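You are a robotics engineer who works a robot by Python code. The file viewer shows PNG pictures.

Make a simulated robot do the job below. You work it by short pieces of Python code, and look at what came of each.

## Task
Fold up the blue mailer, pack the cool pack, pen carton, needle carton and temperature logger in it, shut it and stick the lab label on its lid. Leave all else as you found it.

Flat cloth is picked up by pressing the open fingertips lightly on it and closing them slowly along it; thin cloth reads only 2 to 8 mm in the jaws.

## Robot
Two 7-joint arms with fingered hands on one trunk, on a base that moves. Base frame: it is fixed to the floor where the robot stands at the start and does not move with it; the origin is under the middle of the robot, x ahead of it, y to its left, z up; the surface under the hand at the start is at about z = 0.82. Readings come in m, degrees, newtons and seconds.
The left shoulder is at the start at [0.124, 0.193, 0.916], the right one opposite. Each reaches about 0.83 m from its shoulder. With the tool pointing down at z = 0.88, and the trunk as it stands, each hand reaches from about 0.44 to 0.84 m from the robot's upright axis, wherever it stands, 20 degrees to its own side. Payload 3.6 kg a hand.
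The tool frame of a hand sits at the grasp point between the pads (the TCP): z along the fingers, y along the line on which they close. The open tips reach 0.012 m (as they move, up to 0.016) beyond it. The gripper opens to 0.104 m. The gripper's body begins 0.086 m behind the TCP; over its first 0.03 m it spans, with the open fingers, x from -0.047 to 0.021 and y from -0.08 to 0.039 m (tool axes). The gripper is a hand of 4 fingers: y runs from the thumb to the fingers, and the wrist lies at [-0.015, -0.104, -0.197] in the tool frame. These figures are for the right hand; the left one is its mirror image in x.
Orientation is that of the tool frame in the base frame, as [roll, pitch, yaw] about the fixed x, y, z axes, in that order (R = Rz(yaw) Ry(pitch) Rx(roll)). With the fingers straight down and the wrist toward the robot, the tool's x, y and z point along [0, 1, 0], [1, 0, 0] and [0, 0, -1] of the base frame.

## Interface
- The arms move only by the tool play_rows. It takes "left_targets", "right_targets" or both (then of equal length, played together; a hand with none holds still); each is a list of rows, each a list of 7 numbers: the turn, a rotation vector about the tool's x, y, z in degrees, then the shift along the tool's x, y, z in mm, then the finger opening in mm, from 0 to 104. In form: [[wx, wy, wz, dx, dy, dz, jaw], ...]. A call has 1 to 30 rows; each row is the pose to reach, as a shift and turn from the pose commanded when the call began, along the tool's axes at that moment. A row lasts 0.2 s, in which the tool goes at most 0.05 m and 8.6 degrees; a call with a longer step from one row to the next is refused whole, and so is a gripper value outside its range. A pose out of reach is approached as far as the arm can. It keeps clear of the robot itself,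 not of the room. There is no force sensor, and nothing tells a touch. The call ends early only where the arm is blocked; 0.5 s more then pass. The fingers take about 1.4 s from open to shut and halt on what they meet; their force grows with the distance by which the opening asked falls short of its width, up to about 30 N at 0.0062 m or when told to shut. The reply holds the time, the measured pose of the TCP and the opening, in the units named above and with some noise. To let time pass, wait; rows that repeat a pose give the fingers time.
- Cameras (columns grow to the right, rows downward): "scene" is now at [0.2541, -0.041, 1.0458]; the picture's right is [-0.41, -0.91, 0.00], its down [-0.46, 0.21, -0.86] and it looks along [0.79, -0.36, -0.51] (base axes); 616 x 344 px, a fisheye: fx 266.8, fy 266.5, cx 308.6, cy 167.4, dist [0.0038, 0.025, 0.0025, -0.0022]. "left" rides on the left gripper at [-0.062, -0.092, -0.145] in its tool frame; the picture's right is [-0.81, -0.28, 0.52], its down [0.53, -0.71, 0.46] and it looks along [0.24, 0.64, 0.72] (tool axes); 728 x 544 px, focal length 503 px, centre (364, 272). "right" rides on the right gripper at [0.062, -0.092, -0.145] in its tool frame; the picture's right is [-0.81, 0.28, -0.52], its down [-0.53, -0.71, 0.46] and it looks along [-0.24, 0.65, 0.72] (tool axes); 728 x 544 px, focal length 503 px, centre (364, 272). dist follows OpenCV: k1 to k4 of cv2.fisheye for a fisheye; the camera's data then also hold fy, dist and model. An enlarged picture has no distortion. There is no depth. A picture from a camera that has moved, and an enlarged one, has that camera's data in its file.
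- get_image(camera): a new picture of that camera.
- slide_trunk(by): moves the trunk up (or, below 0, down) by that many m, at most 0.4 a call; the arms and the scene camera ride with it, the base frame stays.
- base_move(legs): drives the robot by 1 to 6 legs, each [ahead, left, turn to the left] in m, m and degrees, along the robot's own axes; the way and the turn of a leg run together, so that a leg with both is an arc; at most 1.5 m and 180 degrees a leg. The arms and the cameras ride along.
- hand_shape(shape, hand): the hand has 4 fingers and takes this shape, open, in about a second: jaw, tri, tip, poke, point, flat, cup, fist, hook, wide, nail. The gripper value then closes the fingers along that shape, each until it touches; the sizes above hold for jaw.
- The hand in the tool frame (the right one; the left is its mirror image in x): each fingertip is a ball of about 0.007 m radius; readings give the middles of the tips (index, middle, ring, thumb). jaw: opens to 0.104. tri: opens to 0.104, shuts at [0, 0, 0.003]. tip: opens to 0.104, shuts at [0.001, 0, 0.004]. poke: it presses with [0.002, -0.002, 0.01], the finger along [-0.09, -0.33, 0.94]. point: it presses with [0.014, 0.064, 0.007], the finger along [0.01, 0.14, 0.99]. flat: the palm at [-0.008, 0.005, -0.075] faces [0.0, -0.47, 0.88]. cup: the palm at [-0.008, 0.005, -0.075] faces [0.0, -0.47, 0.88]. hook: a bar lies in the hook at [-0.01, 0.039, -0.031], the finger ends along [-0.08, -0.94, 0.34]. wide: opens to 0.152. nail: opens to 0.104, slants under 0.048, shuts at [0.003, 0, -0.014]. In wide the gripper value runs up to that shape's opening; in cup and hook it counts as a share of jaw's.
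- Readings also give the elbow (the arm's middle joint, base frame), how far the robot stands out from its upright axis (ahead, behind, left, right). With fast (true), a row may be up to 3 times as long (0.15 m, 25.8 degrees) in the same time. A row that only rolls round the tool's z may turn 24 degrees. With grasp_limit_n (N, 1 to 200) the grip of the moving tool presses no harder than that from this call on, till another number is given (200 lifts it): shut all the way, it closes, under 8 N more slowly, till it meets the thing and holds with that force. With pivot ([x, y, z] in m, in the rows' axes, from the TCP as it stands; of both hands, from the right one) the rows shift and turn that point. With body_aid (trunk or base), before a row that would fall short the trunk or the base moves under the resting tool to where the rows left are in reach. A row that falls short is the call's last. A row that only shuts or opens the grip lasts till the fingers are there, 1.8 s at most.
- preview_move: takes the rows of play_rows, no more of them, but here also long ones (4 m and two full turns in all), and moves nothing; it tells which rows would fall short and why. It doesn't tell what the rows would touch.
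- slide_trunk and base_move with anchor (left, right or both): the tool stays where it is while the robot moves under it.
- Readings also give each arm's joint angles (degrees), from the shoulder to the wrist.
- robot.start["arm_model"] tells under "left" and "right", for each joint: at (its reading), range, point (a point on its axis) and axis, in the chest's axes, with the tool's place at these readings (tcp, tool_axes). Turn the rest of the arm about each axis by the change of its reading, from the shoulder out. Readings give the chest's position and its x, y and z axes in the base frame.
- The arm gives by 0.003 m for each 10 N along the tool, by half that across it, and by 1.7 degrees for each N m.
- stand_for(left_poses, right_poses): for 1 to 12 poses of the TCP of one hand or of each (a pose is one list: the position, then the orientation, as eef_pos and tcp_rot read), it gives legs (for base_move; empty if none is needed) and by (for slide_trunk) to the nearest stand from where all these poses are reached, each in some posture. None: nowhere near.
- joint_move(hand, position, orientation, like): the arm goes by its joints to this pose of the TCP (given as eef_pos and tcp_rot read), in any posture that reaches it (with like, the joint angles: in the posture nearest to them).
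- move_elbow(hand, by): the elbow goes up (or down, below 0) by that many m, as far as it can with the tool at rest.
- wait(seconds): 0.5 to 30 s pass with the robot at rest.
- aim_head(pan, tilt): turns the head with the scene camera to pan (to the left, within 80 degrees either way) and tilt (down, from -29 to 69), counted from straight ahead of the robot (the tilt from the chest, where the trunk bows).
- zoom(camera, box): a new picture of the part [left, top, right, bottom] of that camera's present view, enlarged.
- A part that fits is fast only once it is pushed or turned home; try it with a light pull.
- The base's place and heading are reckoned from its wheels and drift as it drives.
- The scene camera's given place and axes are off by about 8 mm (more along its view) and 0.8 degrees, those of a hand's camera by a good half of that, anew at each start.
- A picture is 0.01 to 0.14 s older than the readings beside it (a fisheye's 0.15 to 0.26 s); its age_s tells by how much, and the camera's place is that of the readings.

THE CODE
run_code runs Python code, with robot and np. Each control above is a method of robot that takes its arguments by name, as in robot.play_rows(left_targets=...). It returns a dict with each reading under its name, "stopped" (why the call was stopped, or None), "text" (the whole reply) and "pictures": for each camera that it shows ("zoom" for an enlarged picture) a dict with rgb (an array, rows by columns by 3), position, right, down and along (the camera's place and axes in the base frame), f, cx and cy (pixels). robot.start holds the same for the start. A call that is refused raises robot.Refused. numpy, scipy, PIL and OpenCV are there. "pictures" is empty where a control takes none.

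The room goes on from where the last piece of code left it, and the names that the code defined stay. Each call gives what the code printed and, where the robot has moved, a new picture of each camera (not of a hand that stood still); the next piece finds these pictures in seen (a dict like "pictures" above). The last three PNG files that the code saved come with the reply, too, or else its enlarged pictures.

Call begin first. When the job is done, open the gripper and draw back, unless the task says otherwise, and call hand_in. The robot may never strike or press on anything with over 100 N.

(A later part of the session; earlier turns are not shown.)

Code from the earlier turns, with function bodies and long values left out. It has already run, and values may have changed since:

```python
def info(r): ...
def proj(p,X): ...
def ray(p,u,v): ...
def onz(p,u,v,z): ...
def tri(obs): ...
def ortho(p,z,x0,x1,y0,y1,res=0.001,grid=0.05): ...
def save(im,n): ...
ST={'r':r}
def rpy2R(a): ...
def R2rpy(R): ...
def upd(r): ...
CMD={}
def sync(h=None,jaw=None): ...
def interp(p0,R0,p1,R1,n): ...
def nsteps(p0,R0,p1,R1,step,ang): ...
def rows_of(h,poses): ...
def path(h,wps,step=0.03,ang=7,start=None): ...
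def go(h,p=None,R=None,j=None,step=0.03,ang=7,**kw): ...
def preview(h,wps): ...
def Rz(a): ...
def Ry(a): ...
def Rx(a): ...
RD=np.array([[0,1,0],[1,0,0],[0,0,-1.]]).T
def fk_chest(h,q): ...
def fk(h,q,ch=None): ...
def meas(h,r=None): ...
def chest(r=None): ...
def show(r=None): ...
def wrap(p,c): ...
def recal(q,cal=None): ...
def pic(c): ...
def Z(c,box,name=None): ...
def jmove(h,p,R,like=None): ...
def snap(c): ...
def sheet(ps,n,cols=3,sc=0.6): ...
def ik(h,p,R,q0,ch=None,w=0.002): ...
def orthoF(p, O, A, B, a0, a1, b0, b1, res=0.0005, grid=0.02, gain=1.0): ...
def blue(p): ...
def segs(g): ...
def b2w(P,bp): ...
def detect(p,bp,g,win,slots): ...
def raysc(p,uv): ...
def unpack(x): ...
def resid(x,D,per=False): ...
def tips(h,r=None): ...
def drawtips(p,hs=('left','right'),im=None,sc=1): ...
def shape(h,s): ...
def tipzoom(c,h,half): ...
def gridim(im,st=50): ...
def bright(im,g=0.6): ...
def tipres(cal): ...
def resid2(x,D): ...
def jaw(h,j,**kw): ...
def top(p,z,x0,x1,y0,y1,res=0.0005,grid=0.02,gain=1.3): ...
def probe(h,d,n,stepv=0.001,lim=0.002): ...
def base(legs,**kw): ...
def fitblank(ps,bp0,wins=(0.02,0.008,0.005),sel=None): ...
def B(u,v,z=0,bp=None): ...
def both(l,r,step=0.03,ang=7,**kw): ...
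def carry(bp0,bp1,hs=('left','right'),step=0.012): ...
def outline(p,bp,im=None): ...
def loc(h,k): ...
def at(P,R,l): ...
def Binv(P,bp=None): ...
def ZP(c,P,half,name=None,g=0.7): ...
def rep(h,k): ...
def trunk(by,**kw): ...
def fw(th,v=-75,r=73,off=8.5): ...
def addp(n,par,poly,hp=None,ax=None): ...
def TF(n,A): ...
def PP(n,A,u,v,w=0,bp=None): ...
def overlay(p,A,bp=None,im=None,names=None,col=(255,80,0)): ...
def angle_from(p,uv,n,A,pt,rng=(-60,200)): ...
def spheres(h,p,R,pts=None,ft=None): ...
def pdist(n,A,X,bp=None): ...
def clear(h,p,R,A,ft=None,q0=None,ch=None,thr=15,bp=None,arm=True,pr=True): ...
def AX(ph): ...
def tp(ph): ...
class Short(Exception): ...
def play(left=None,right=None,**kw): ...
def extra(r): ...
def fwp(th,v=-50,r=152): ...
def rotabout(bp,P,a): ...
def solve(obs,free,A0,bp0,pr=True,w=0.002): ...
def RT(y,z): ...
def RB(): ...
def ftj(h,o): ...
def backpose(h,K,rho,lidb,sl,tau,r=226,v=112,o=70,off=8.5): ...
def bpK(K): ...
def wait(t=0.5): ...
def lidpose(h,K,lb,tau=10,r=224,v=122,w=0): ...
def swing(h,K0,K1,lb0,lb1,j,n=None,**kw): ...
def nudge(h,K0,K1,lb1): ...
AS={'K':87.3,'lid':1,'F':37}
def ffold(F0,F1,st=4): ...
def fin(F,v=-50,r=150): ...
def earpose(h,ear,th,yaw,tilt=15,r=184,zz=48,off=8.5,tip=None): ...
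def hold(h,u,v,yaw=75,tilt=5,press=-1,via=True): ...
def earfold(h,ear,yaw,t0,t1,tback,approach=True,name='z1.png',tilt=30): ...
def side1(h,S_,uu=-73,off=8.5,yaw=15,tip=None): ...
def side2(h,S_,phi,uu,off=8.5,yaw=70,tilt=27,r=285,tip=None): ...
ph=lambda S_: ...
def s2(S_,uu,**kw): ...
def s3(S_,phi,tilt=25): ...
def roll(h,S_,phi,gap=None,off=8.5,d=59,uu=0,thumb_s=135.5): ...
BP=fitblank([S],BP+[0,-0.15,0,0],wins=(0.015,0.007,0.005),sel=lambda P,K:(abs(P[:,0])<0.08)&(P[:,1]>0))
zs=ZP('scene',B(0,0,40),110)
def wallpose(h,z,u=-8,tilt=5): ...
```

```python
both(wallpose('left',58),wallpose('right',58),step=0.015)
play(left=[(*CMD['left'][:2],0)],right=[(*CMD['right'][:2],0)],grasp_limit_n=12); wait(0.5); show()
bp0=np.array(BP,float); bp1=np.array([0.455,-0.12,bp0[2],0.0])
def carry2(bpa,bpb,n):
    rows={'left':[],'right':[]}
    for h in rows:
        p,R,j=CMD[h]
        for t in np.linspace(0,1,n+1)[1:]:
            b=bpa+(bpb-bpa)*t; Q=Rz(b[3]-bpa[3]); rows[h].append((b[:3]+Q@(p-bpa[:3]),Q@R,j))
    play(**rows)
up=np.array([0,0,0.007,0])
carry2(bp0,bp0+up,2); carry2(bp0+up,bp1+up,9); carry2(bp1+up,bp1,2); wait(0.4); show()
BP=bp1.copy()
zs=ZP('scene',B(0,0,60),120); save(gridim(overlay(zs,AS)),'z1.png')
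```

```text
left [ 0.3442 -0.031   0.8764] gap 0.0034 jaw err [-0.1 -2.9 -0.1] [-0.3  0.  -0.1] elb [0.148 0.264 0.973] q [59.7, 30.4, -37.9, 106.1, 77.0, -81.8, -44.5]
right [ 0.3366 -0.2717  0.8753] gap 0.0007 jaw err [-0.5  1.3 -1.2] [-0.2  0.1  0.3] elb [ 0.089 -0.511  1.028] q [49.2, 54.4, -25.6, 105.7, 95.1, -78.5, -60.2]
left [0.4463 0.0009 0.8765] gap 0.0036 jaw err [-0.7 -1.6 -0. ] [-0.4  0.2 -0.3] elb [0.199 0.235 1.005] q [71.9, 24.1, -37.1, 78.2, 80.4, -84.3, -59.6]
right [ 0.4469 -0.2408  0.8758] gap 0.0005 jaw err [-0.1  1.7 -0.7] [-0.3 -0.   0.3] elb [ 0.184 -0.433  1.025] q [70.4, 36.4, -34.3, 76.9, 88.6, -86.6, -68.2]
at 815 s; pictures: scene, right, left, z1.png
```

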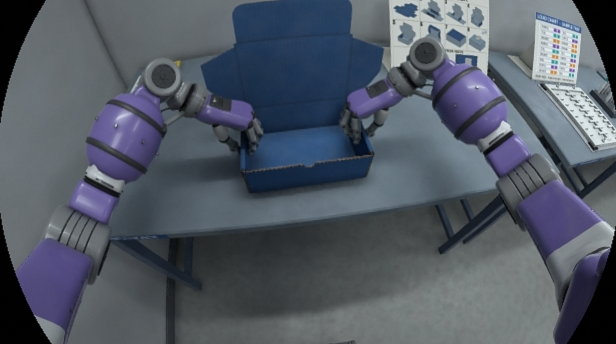

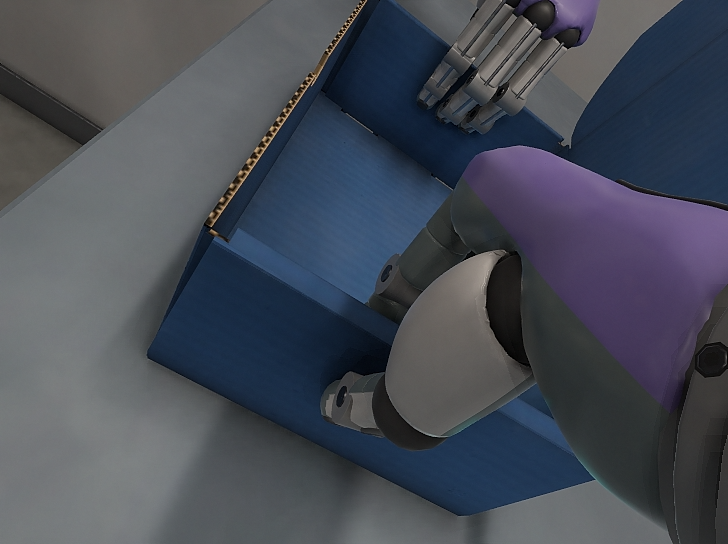

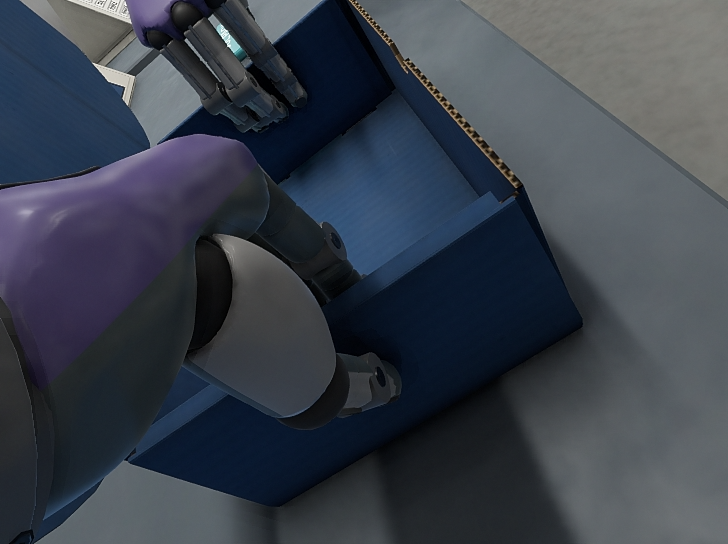

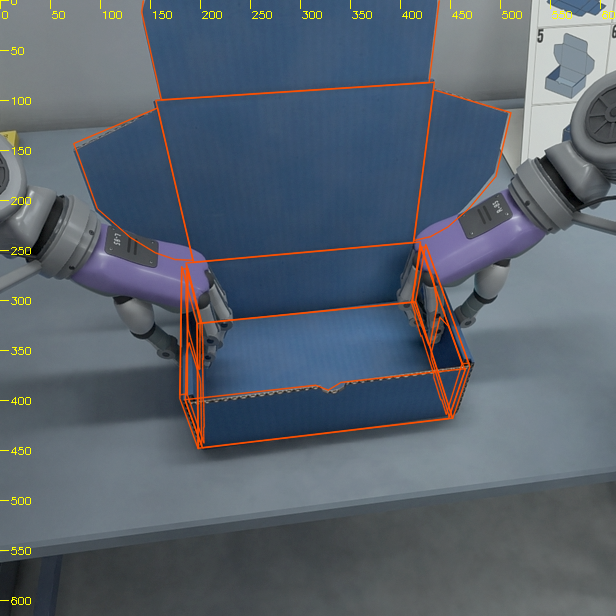

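```python
for j in (18,44): play(left=[(*CMD['left'][:2],j)],right=[(*CMD['right'][:2],j)])
wait(0.4)
both((CMD['left'][0]+[0,0,0.07],),(CMD['right'][0]+[0,0,0.07],),step=0.02)
both((CMD['left'][0]+[-0.06,0.10,0.05],),(CMD['right'][0]+[-0.06,-0.10,0.05],)); wait(0.6)
zs=ZP('scene',B(0,0,50),100); save(gridim(overlay(zs,AS)),'z1.png'); 
zc=ZP('scene',np.array([0.52,-0.62,0.83]),45); save(gridim(zc['rgb']),'z2.png')
zl=ZP('scene',np.array([0.82,0.33,0.83]),45); save(gridim(zl['rgb']),'z3.png')
```

```text
at 821 s; pictures: scene, right, left, z1.png, z2.png, z3.png
```

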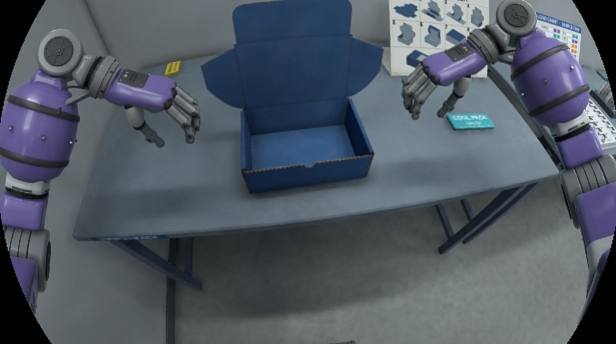

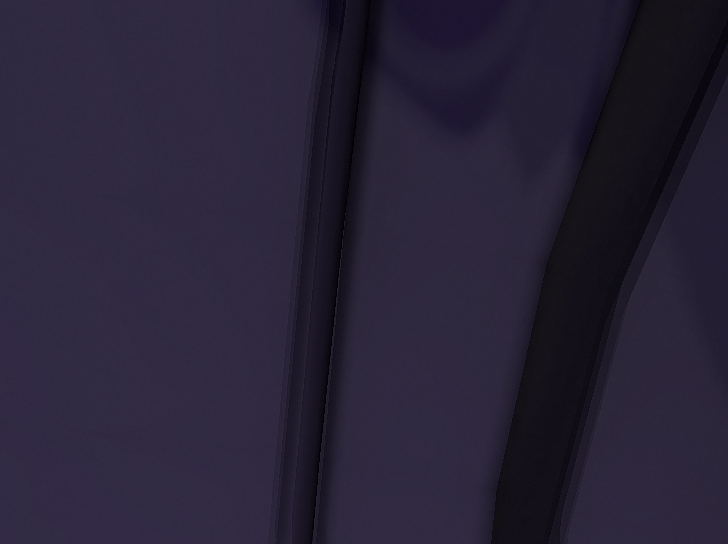

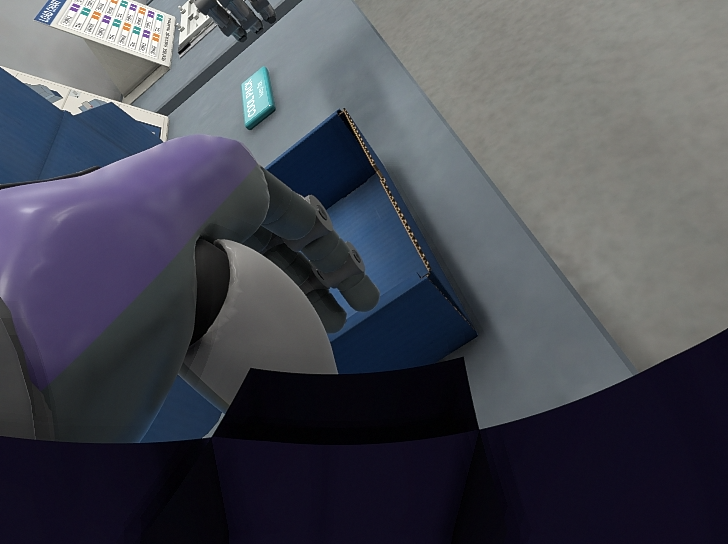

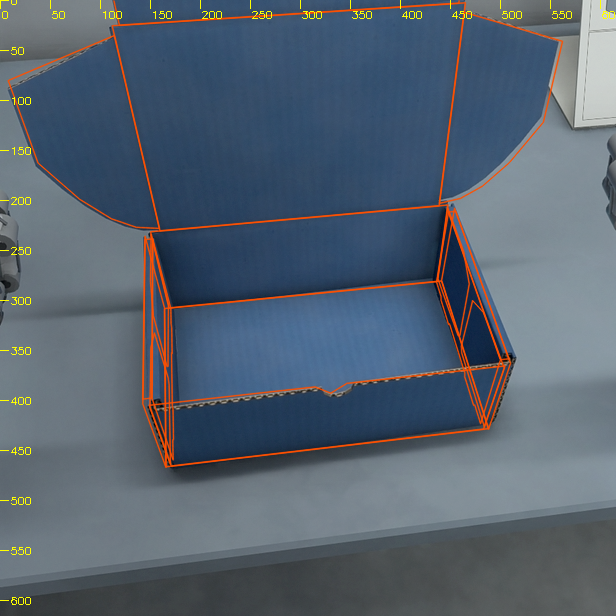

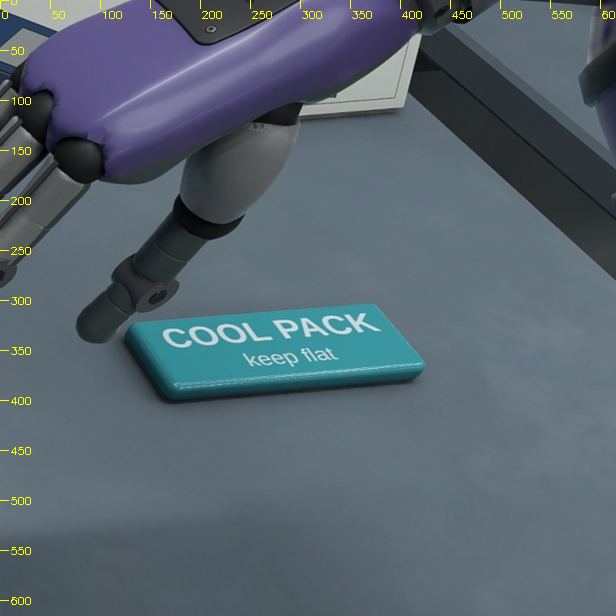

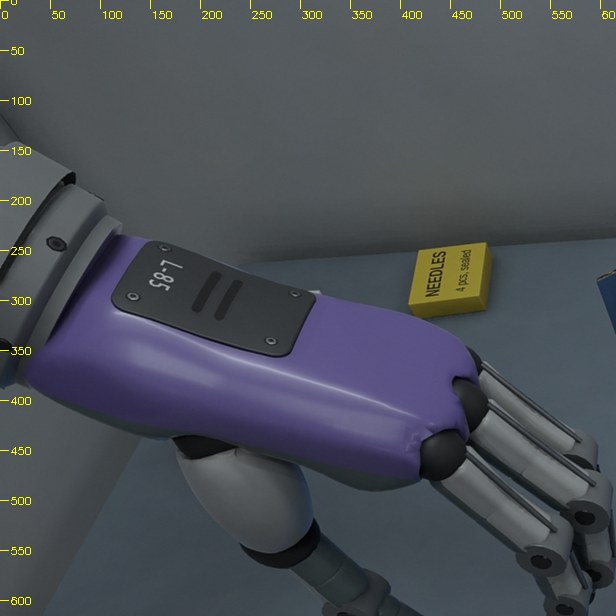

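```python
P=np.array([onz(zc,u,v,0.8325) for u,v in ((126,323),(376,303),(426,366),(168,387))]); print(P.round(4),P.mean(0))
cp=P.mean(0)
print(preview('right',[(np.array([0.45,-0.48,1.0]),Rz(30)@RD),(np.array([cp[0],cp[1],0.93]),RD),(np.array([cp[0],cp[1],0.835]),RD)])[:300])
print(preview('left',[(np.array([0.47,0.2,1.0]),RD)])[:300])
both((np.array([0.47,0.2,1.0]),RD),(np.array([0.45,-0.48,1.0]),Rz(30)@RD))
go('right',np.array([cp[0],cp[1]+0.010,0.93]),RD,j=80); wait(0.6); show()
pr=pic('right'); save(gridim(pr['rgb']),'z1.png')
zl=ZP('scene',np.array([0.82,0.33,0.83]),45); save(gridim(zl['rgb']),'z3.png')
```

```text
[[ 0.5431 -0.5421  0.8325]
 [ 0.5394 -0.7026  0.8325]
 [ 0.485  -0.6991  0.8325]
 [ 0.4893 -0.5408  0.8325]] [ 0.5142 -0.6211  0.8325]
every row is in reach
right fingertips at the last pose, as now bent (base frame): [[0.446, -0.69, 0.83], [0.444, -0.707, 0.83], [0.442, -0.724, 0.834], [0.387, -0.687, 0.831]]
every row is in reach
left fingertips at the last pose, as now bent (base frame): [[0.523, 0.118, 0.995], [0.525, 0.134, 0.995], [0.529, 0.151, 0.998], [0.465, 0.132, 0.996]]
left [0.4703 0.1999 0.9988] gap 0.0413 jaw err [ 0.3 -0.1 -1.2] [0.1 0.1 0. ] elb [0.15  0.336 1.05 ] q [69.6, 45.6, -24.7, 107.9, 44.6, -91.8, 29.1]
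right [ 0.5131 -0.6104  0.9305] gap 0.0798 jaw err [-1.2  0.7  0.5] [-0.1 -0.   0. ] elb [ 0.144 -0.513  1.094] q [75.3, 56.3, -23.8, 53.5, 66.0, -64.5, -19.5]
at 826 s; pictures: scene, right, left, z1.png, z3.png
```

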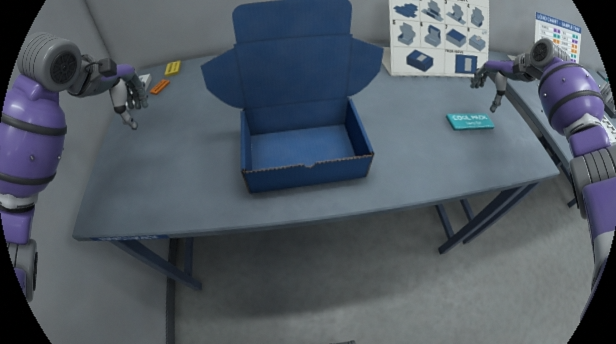

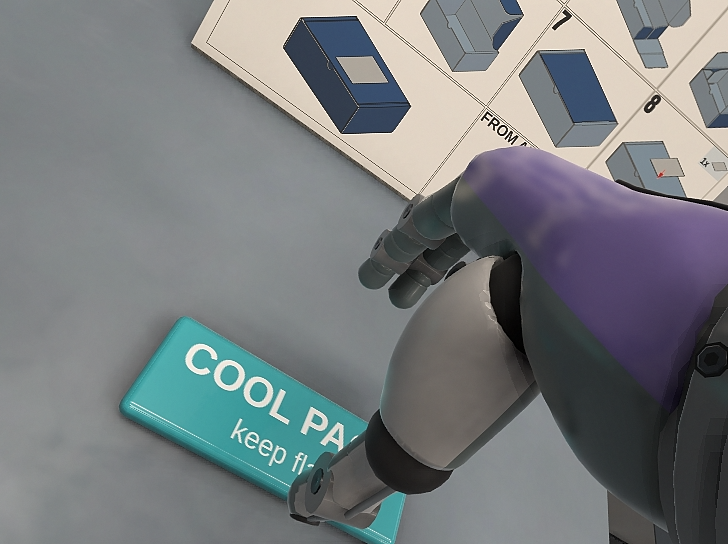

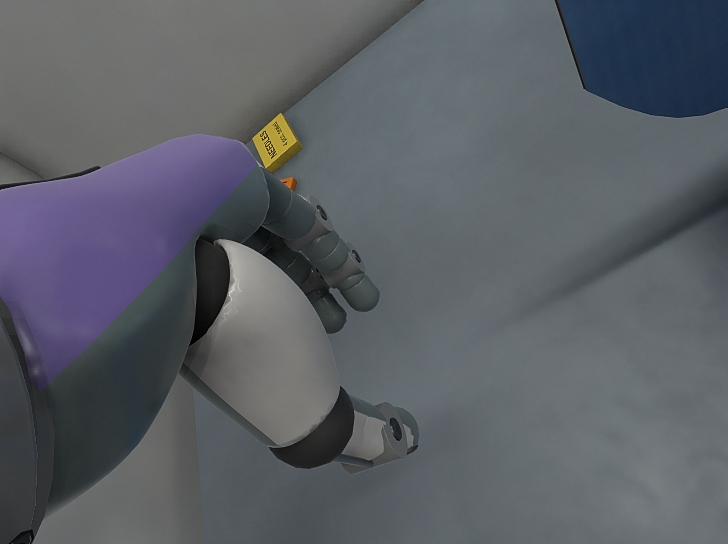

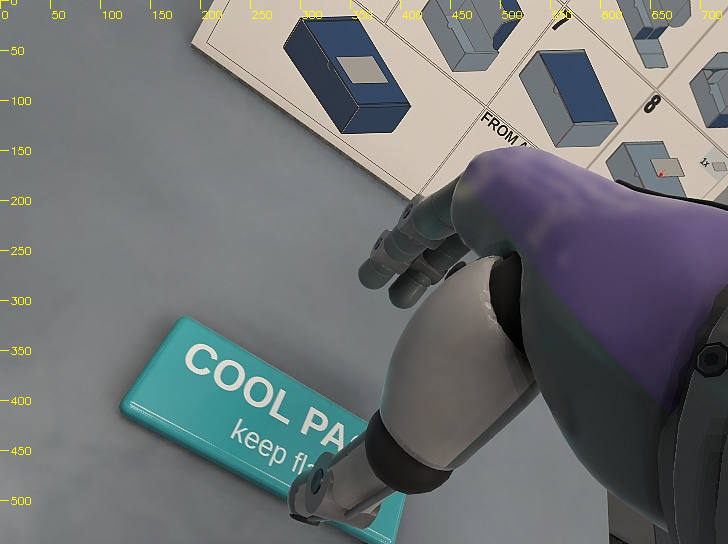

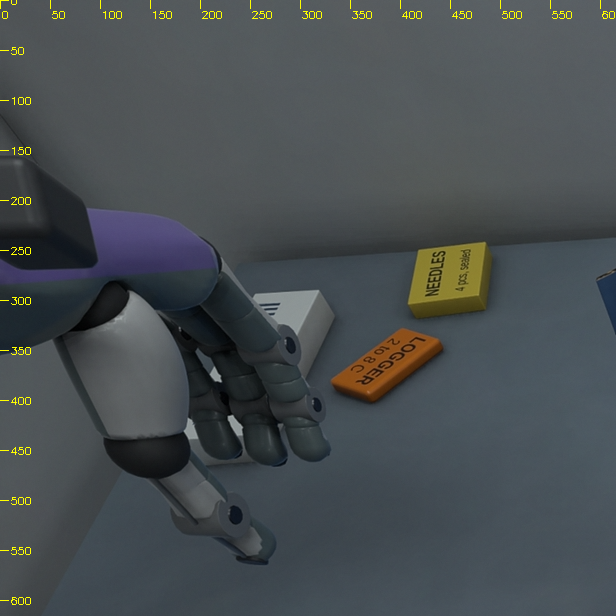

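```python
P2=np.array([onz(pr,u,v,0.8325) for u,v in ((183,315),(119,405),(398,548))]); print(P2.round(4))
z=Z('scene',[385,0,495,80],'z1.png')
z=Z('right',[400,0,728,200],'z2.png')
```

```text
[[ 0.5469 -0.5457  0.8325]
 [ 0.4921 -0.544   0.8325]
 [ 0.4911 -0.7047  0.8325]]
at 826 s; pictures: z1.png, z2.png
```

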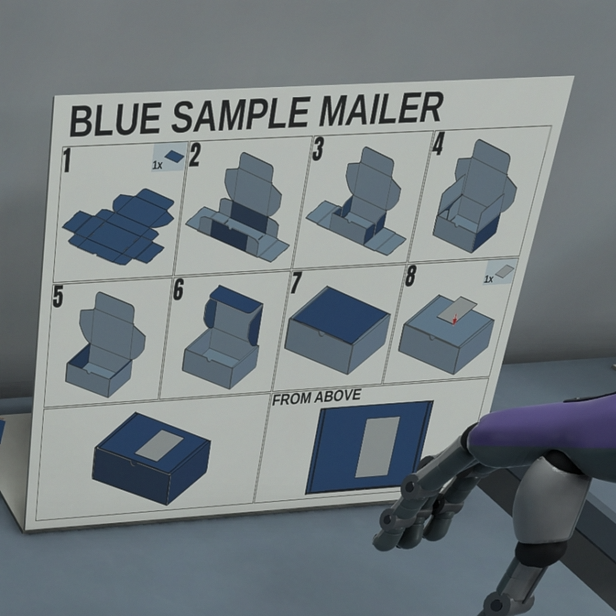

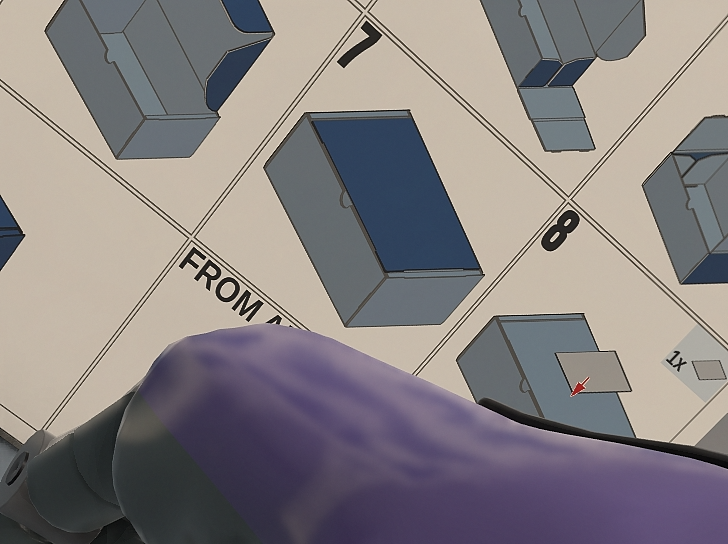

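```python
sync('right')
g=np.array([0.518,-0.618,0.8345])
go('right',g+[0,0,0.04],RD,j=78); go('right',g,RD,step=0.012); wait(0.3); show()
jaw('right',0,grasp_limit_n=12); wait(0.4); show()
go('right',g+[0,0,0.02],step=0.007); wait(0.4)
pr=pic('right'); zc=ZP('scene',np.array([0.52,-0.62,0.85]),45); save(gridim(zc['rgb']),'z2.png'); show()
```

```text
left [0.4703 0.1999 0.9988] gap 0.0413 jaw err [ 0.3 -0.1 -1.2] [0.1 0.1 0. ] elb [0.149 0.34  1.051] q [69.6, 45.6, -24.7, 107.9, 44.6, -91.8, 29.1]
right [ 0.5224 -0.618   0.834 ] gap 0.0779 jaw err [ 4.4 -0.  -0.5] [-0.1  0.2  0.1] elb [ 0.175 -0.48   1.077] q [76.6, 46.9, -22.9, 32.3, 67.1, -53.5, -35.1]
left [0.4704 0.1999 0.9988] gap 0.0413 jaw err [ 0.4 -0.1 -1.2] [0.1 0.1 0. ] elb [0.149 0.34  1.051] q [69.6, 45.6, -24.7, 107.9, 44.6, -91.8, 29.1]
right [ 0.5224 -0.618   0.8339] gap 0.0515 jaw err [ 4.4 -0.  -0.6] [-0.1  0.2  0.1] elb [ 0.175 -0.48   1.077] q [76.6, 47.0, -22.8, 32.3, 67.1, -53.5, -35.1]
left [0.4704 0.1998 0.9987] gap 0.0413 jaw err [ 0.4 -0.2 -1.3] [0.1 0.1 0. ] elb [0.149 0.34  1.051] q [69.6, 45.6, -24.7, 107.9, 44.6, -91.8, 29.1]
right [ 0.5205 -0.6197  0.8539] gap 0.0515 jaw err [ 2.5 -1.7 -0.6] [-0.1  0.3  0.1] elb [ 0.166 -0.491  1.077] q [75.7, 49.0, -22.8, 37.4, 66.4, -56.0, -31.4]
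at 832 s; pictures: scene, right, z2.png
```

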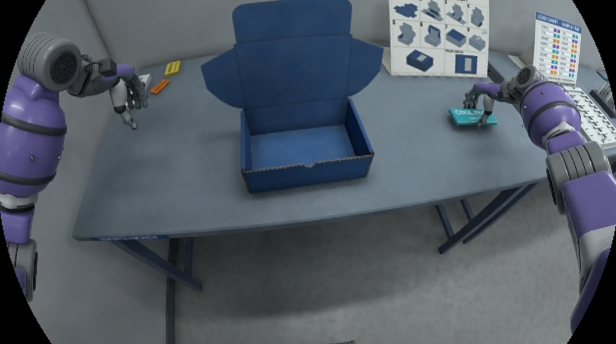

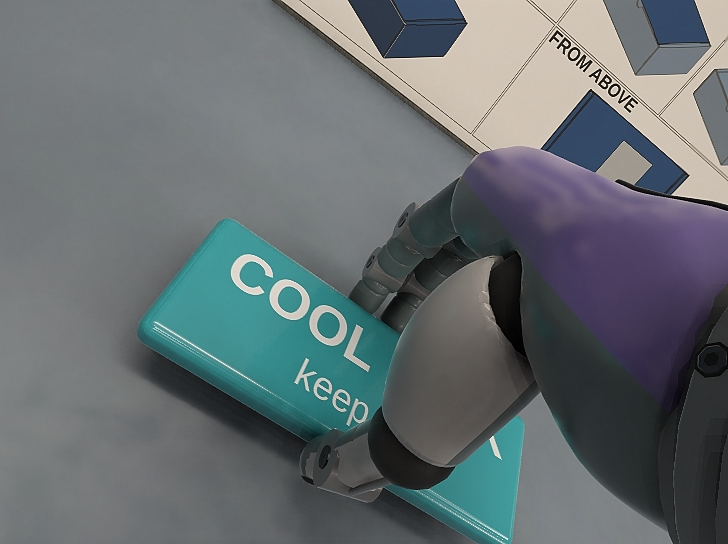

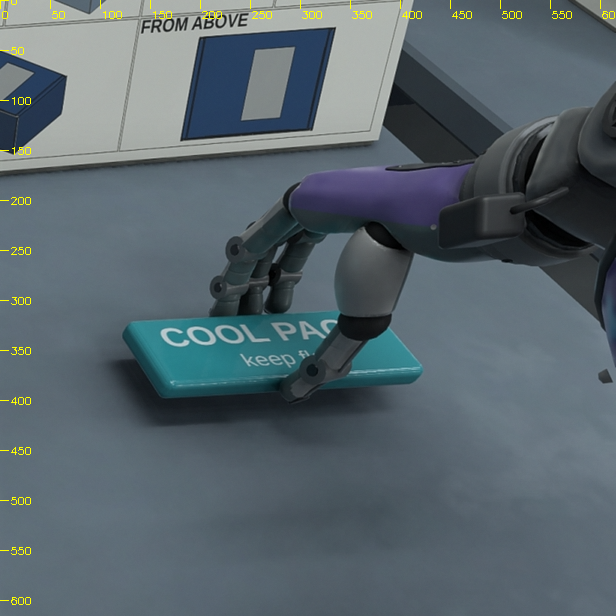

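```python
for a,b in (((228,217),(126,321)),((141,322),(166,381)),((512,546),(423,372))):
    print(tri([(pr,*a),(zc,*b)]) if False else '')
```

```text
at 832 s; pictures: none, as the robot has not moved
```

```python
for a,b in (((228,217),(126,321)),((141,322),(166,381)),((512,546),(423,372))):
    print(tri([(pr,*a),(zc,*b)]))
ft=ST['r']['right_fingertips']; print(ft)
for u_,t_ in ((18,0),(24,0),(24,6)):
    R=RB()@Ry(-t_)@RD; clear('right',B(u_,-12,16),R,AS,ft,thr=15)
```

```text
(array([ 0.5514, -0.5498,  0.8482]), array([0.0004, 0.0004]))
(array([ 0.4967, -0.5463,  0.8495]), array([0.0005, 0.0005]))
(array([ 0.4949, -0.717 ,  0.8374]), array([0.0002, 0.0002]))
[[0.0062, 0.0318, 0.0044], [-0.011, 0.0323, 0.0037], [-0.0282, 0.0316, 0.0005], [0.0, -0.0361, 0.0033]]
('q', [55, 14, -36, 99, 6, -85, 38], 'e 0 0.0', 'elb', [0.16, -0.32, 0.94]) {'f0/base': 2, 'f1/base': 2, 'f2/base': 6, 'th/base': 3, 'f2/K': 11, 'f0/table': 5, 'f1/table': 5, 'f2/table': 9, 'th/table': 6}
('q', [56, 14, -36, 98, 6, -84, 38], 'e 0 0.0', 'elb', [0.16, -0.32, 0.94]) {'f0/base': 2, 'f1/base': 2, 'f2/base': 6, 'th/base': 3, 'f0/K': 13, 'f1/K': 11, 'f2/K': 5, 'f0/table': 5, 'f1/table': 5, 'f2/table': 9, 'th/table': 6}
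('q', [51, 12, -34, 101, -1, -80, 37], 'e 0 0.0', 'elb', [0.14, -0.31, 0.93]) {'f0/base': 5, 'f1/base': 6, 'f2/base': 9, 'th/base': -1, 'f2/K': 10, 'f0/table': 8, 'f1/table': 9, 'f2/table': 12, 'th/table': 2}
at 832 s; pictures: none, as the robot has not moved
```

```python
zc2=ZP('scene',np.array([0.515,-0.625,0.85]),26); save(drawtips(zc2,'right') if False else zc2['rgb'],'z1.png')
z=Z('right',[260,260,460,520],'z2.png')
print(tips('right'))
```

```text
[[ 0.5523 -0.6135  0.8493]
 [ 0.5528 -0.6307  0.8501]
 [ 0.5522 -0.6479  0.8533]
 [ 0.4844 -0.6198  0.8508]]
at 832 s; pictures: z1.png, z2.png
```

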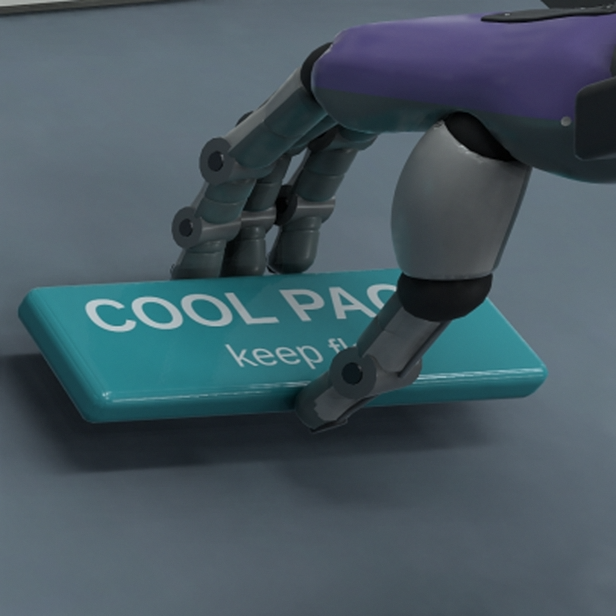

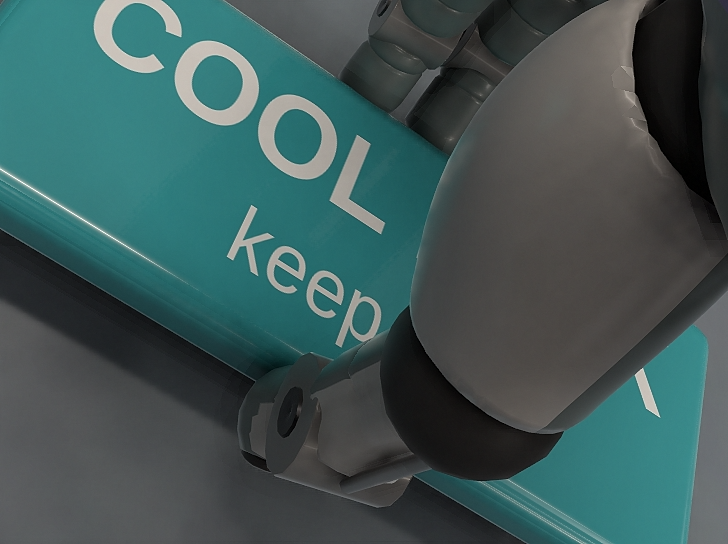

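```python
go('right',g+[0,0,0.0],step=0.006); wait(0.3); jaw('right',68); wait(0.3)
go('right',g+[0,0,0.004]); wait(0.3)
pr=pic('right'); zc=ZP('scene',np.array([0.52,-0.62,0.83]),45); save(gridim(zc['rgb']),'z2.png'); save(gridim(pr['rgb']),'z1.png'); show(); print(tips('right'))
```

```text
left [0.4703 0.1999 0.9988] gap 0.0413 jaw err [ 0.3 -0.1 -1.2] [0.1 0.1 0. ] elb [0.149 0.34  1.051] q [69.6, 45.6, -24.7, 107.9, 44.6, -91.8, 29.1]
right [ 0.5208 -0.6187  0.8375] gap 0.0684 jaw err [ 2.8 -0.7 -1. ] [-0.1  0.3  0.1] elb [ 0.171 -0.486  1.071] q [75.9, 47.3, -22.3, 33.5, 66.8, -54.0, -34.4]
[[ 0.5618 -0.6123  0.8329]
 [ 0.5623 -0.6298  0.8336]
 [ 0.5625 -0.6455  0.8367]
 [ 0.4788 -0.6184  0.835 ]]
at 837 s; pictures: scene, right, z2.png, z1.png
```

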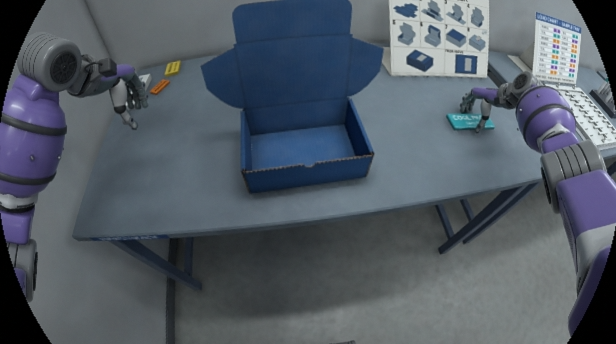

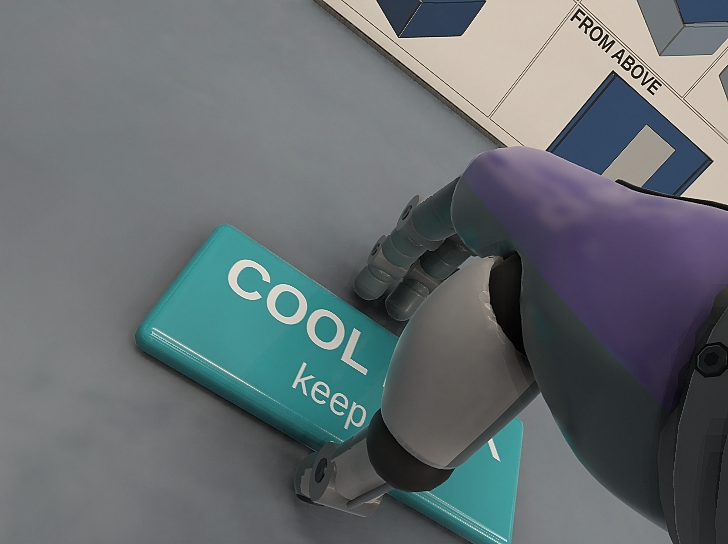

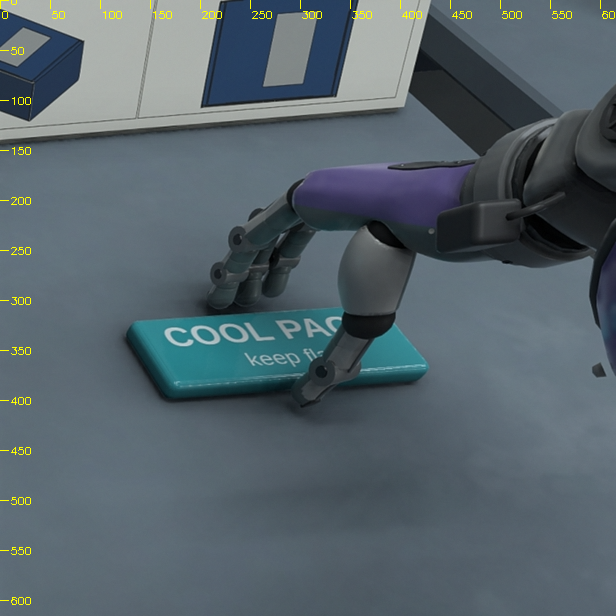

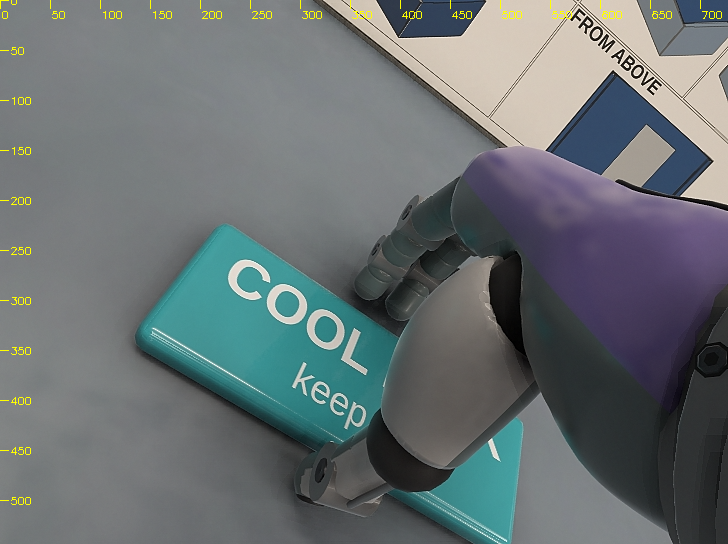

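```python
for a,b in (((226,223),(129,321)),((139,330),(169,382)),((512,546),(425,367))):
    print(tri([(pr,*a),(zc,*b)]))
g2=np.array([0.516,-0.624,0.8315])
go('right',g2+[0,0,0.005]); go('right',g2); wait(0.3); show()
jaw('right',0,grasp_limit_n=15); wait(0.4); show(); print(tips('right'))
go('right',g2+[0,0,0.02],step=0.007); wait(0.4)
pr=pic('right'); zc=ZP('scene',np.array([0.515,-0.625,0.85]),26); save(zc['rgb'],'z2.png'); show()
```

```text
(array([ 0.5495, -0.5493,  0.8277]), array([0.0004, 0.0004]))
(array([ 0.4944, -0.5459,  0.8295]), array([0.0008, 0.0008]))
(array([ 0.4932, -0.7132,  0.8215]), array([0.0009, 0.0009]))
left [0.4701 0.2    0.9987] gap 0.0413 jaw err [ 0.1  0.  -1.3] [0.1 0.1 0. ] elb [0.149 0.34  1.051] q [69.6, 45.6, -24.7, 107.9, 44.5, -91.7, 29.1]
right [ 0.5195 -0.625   0.8306] gap 0.0686 jaw err [ 3.5 -1.  -0.9] [ 0.  -0.1 -0. ] elb [ 0.177 -0.48   1.073] q [77.4, 46.6, -21.8, 29.4, 67.5, -53.2, -38.2]
left [0.47   0.2003 0.9987] gap 0.0413 jaw err [ 0.   0.3 -1.3] [0.1 0.1 0. ] elb [0.149 0.34  1.051] q [69.6, 45.7, -24.7, 108.0, 44.6, -91.7, 29.1]
right [ 0.5192 -0.6251  0.8314] gap 0.0517 jaw err [ 3.2 -1.1 -0.1] [ 0.  -0.1 -0. ] elb [ 0.178 -0.482  1.076] q [77.5, 46.5, -21.8, 29.2, 67.5, -53.2, -38.2]
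[[ 0.5519 -0.6193  0.8278]
 [ 0.5518 -0.6363  0.8275]
 [ 0.5511 -0.6525  0.8311]
 [ 0.4844 -0.6248  0.8285]]
left [0.4703 0.2    0.9987] gap 0.0413 jaw err [ 0.3 -0.  -1.3] [0.1 0.1 0. ] elb [0.149 0.34  1.051] q [69.6, 45.7, -24.7, 108.0, 44.6, -91.7, 29.1]
right [ 0.5184 -0.6243  0.8503] gap 0.0511 jaw err [ 2.4 -0.3 -1.2] [-0.   0.2  0. ] elb [ 0.168 -0.488  1.078] q [76.0, 48.8, -21.9, 35.4, 66.6, -55.8, -33.5]
at 841 s; pictures: scene, right, z2.png
```

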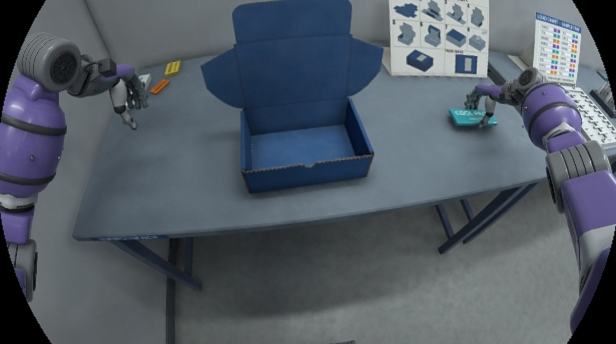

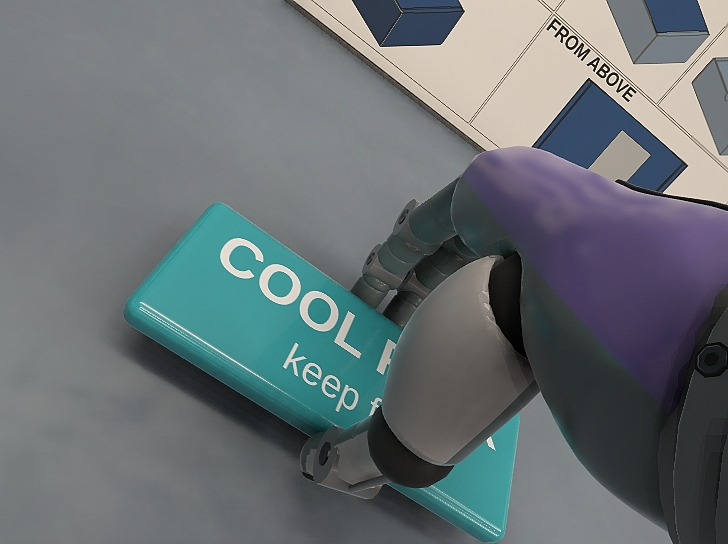

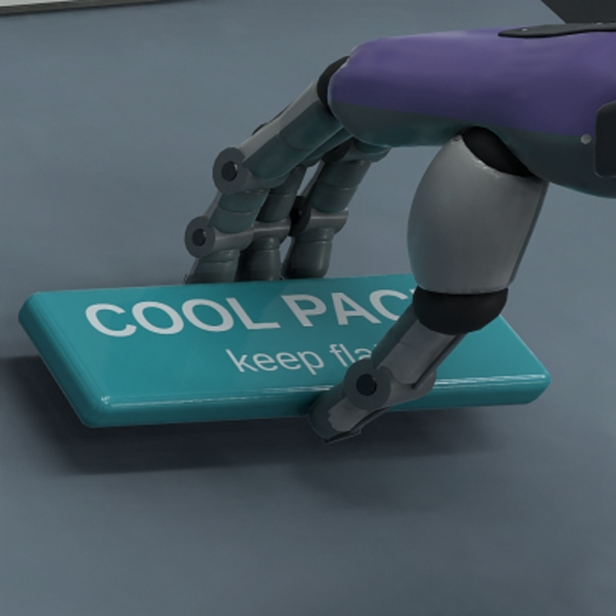

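```python
go('right',np.array([0.47,-0.60,0.965]),step=0.02)
go('right',B(10,-5,145),RB()@RD,step=0.025); wait(0.3); sync('right'); CMD['right'][2]=0
go('right',B(20,-5,105),RB()@RD,step=0.015); wait(0.5); show()
pr=pic('right'); save(overlay(pr,AS),'z1.png'); zs=ZP('scene',B(0,0,50),90); save(gridim(overlay(zs,AS)),'z2.png')
```

```text
left [0.4703 0.2001 0.9986] gap 0.0413 jaw err [ 0.3  0.1 -1.4] [0.1 0.1 0. ] elb [0.15  0.335 1.051] q [69.5, 45.7, -24.7, 107.9, 44.5, -91.6, 29.1]
right [ 0.4757 -0.1224  0.9231] gap 0.0508 jaw err [ 0.7  2.6 -0.4] [-0.   0.2  0. ] elb [ 0.221 -0.36   1.018] q [75.0, 22.9, -51.1, 104.3, 23.6, -94.2, 53.1]
at 850 s; pictures: scene, right, z1.png, z2.png
```

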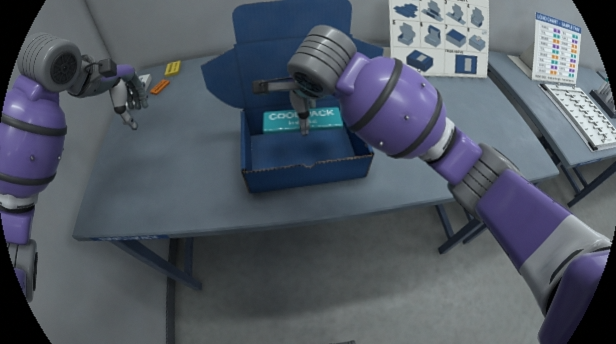

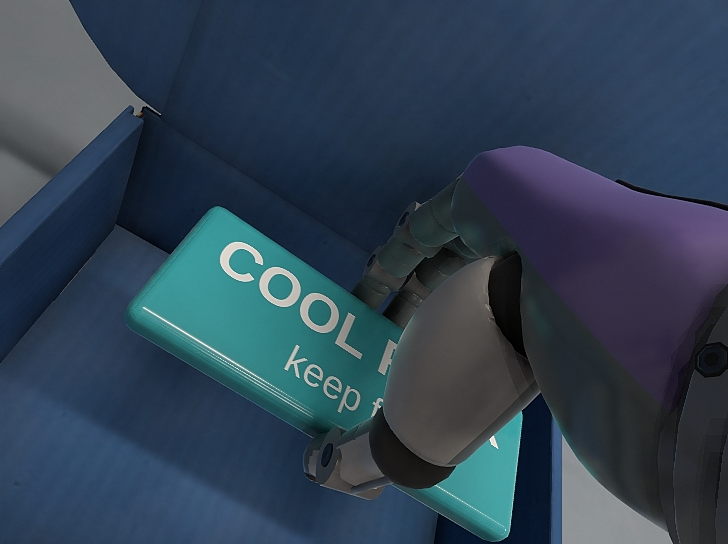

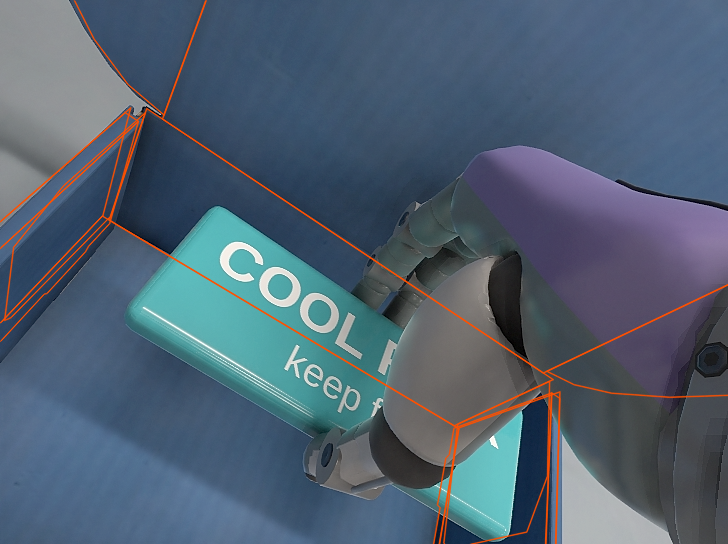

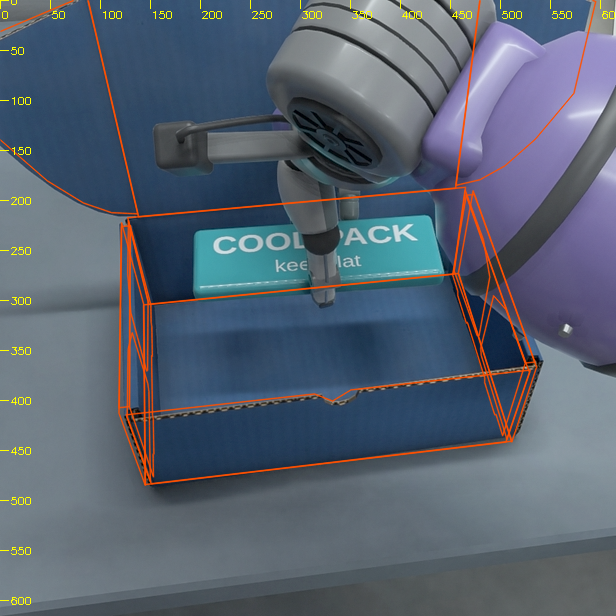

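```python
BP[1]-=0.0015
go('right',B(23,-3,30),step=0.015); go('right',B(23,-3,16),step=0.007); wait(0.3); show()
go('right',B(23,-3,13),step=0.004); wait(0.3); show()
jaw('right',63); wait(0.4)
go('right',B(22,-3,45),step=0.01); go('right',B(10,-3,120),step=0.02)
go('right',B(-20,-150,170)); go('right',np.array([0.42,-0.36,1.0])); wait(0.5)
zs=ZP('scene',B(0,0,50),90); save(gridim(overlay(zs,AS)),'z2.png')
```

```text
left [0.47   0.2001 0.9986] gap 0.0413 jaw err [-0.   0.1 -1.4] [0.1 0.1 0. ] elb [0.15  0.335 1.051] q [69.7, 45.7, -24.6, 108.0, 44.6, -91.8, 29.1]
right [ 0.4766 -0.1222  0.8349] gap 0.0505 jaw err [-1.4  2.3  0.4] [ 0.  -0.1 -0. ] elb [ 0.196 -0.363  0.983] q [67.9, 23.1, -55.2, 97.5, 17.0, -81.8, 54.8]
left [0.47   0.2006 0.9988] gap 0.0413 jaw err [-0.   0.6 -1.2] [0.1 0.1 0. ] elb [0.15  0.335 1.051] q [69.7, 45.7, -24.6, 108.0, 44.6, -91.8, 29.1]
right [ 0.4766 -0.1223  0.8345] gap 0.0505 jaw err [-1.4  2.2  3. ] [ 0.1 -0.2 -0. ] elb [ 0.196 -0.363  0.983] q [67.9, 23.0, -55.1, 97.3, 16.9, -81.5, 54.8]
at 861 s; pictures: scene, right, z2.png
```

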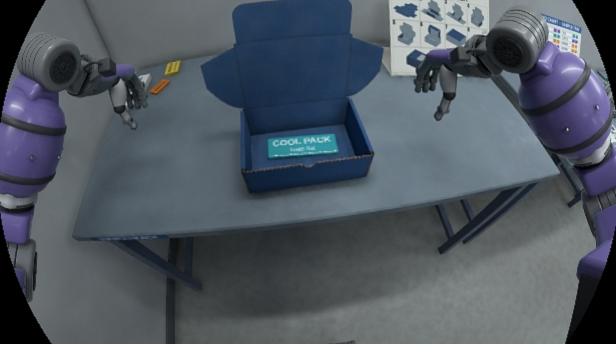

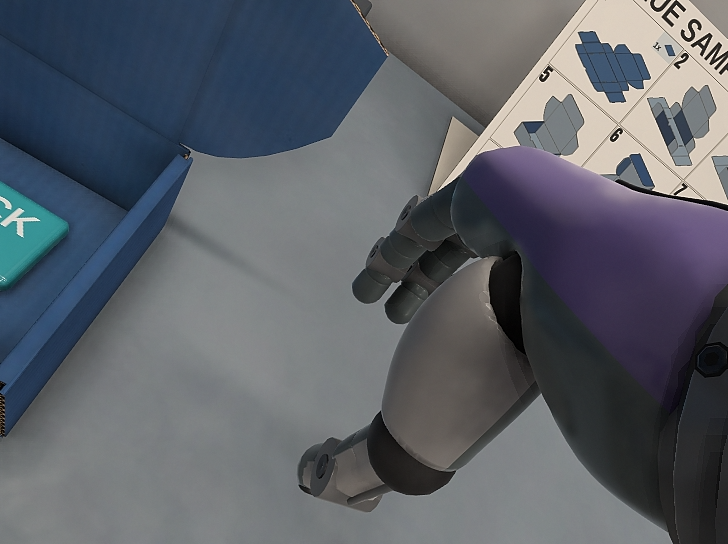

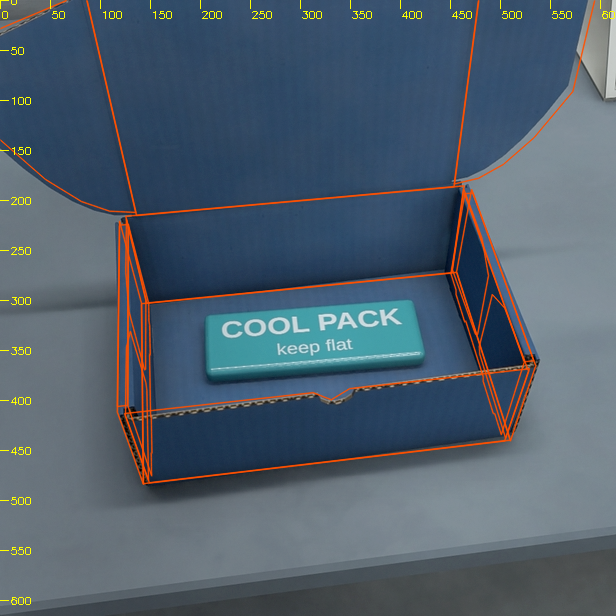

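```python
pL=np.array([0.60,0.30,1.02]); RL=Rz(35)@Ry(-10)@RD
print(preview('left',[(pL,RL)])[:200])
go('left',pL,RL,j=70); upd(robot.aim_head(pan=20,tilt=35)); wait(0.6); show()
pl=pic('left'); zl=ZP('scene',np.array([0.82,0.33,0.83]),45); save(gridim(zl['rgb']),'z3.png')
zh=ZP('left',np.array([0.82,0.33,0.83]),130); save(gridim(zh['rgb']),'z2.png')
```

```text
every row is in reach
left fingertips at the last pose, as now bent (base frame): [[0.667, 0.215, 1.019], [0.66, 0.23, 1.019], [0.652, 0.246, 1.022], [0.612, 0.195, 1.01]]
left [0.5994 0.2997 1.0184] gap 0.0706 jaw err [-0.6 -0.3 -1.6] [-0.3  0.   0.1] elb [0.22  0.283 1.08 ] q [85.2, 33.7, -30.5, 74.3, 15.4, -84.5, 43.9]
right [ 0.4194 -0.3574  0.9992] gap 0.0604 jaw err [-0.6  2.6 -0.8] [0.1 0.2 0. ] elb [ 0.101 -0.535  1.083] q [62.6, 62.2, -24.1, 120.5, 53.5, -85.9, 38.7]
at 865 s; pictures: scene, left, z3.png, z2.png
```

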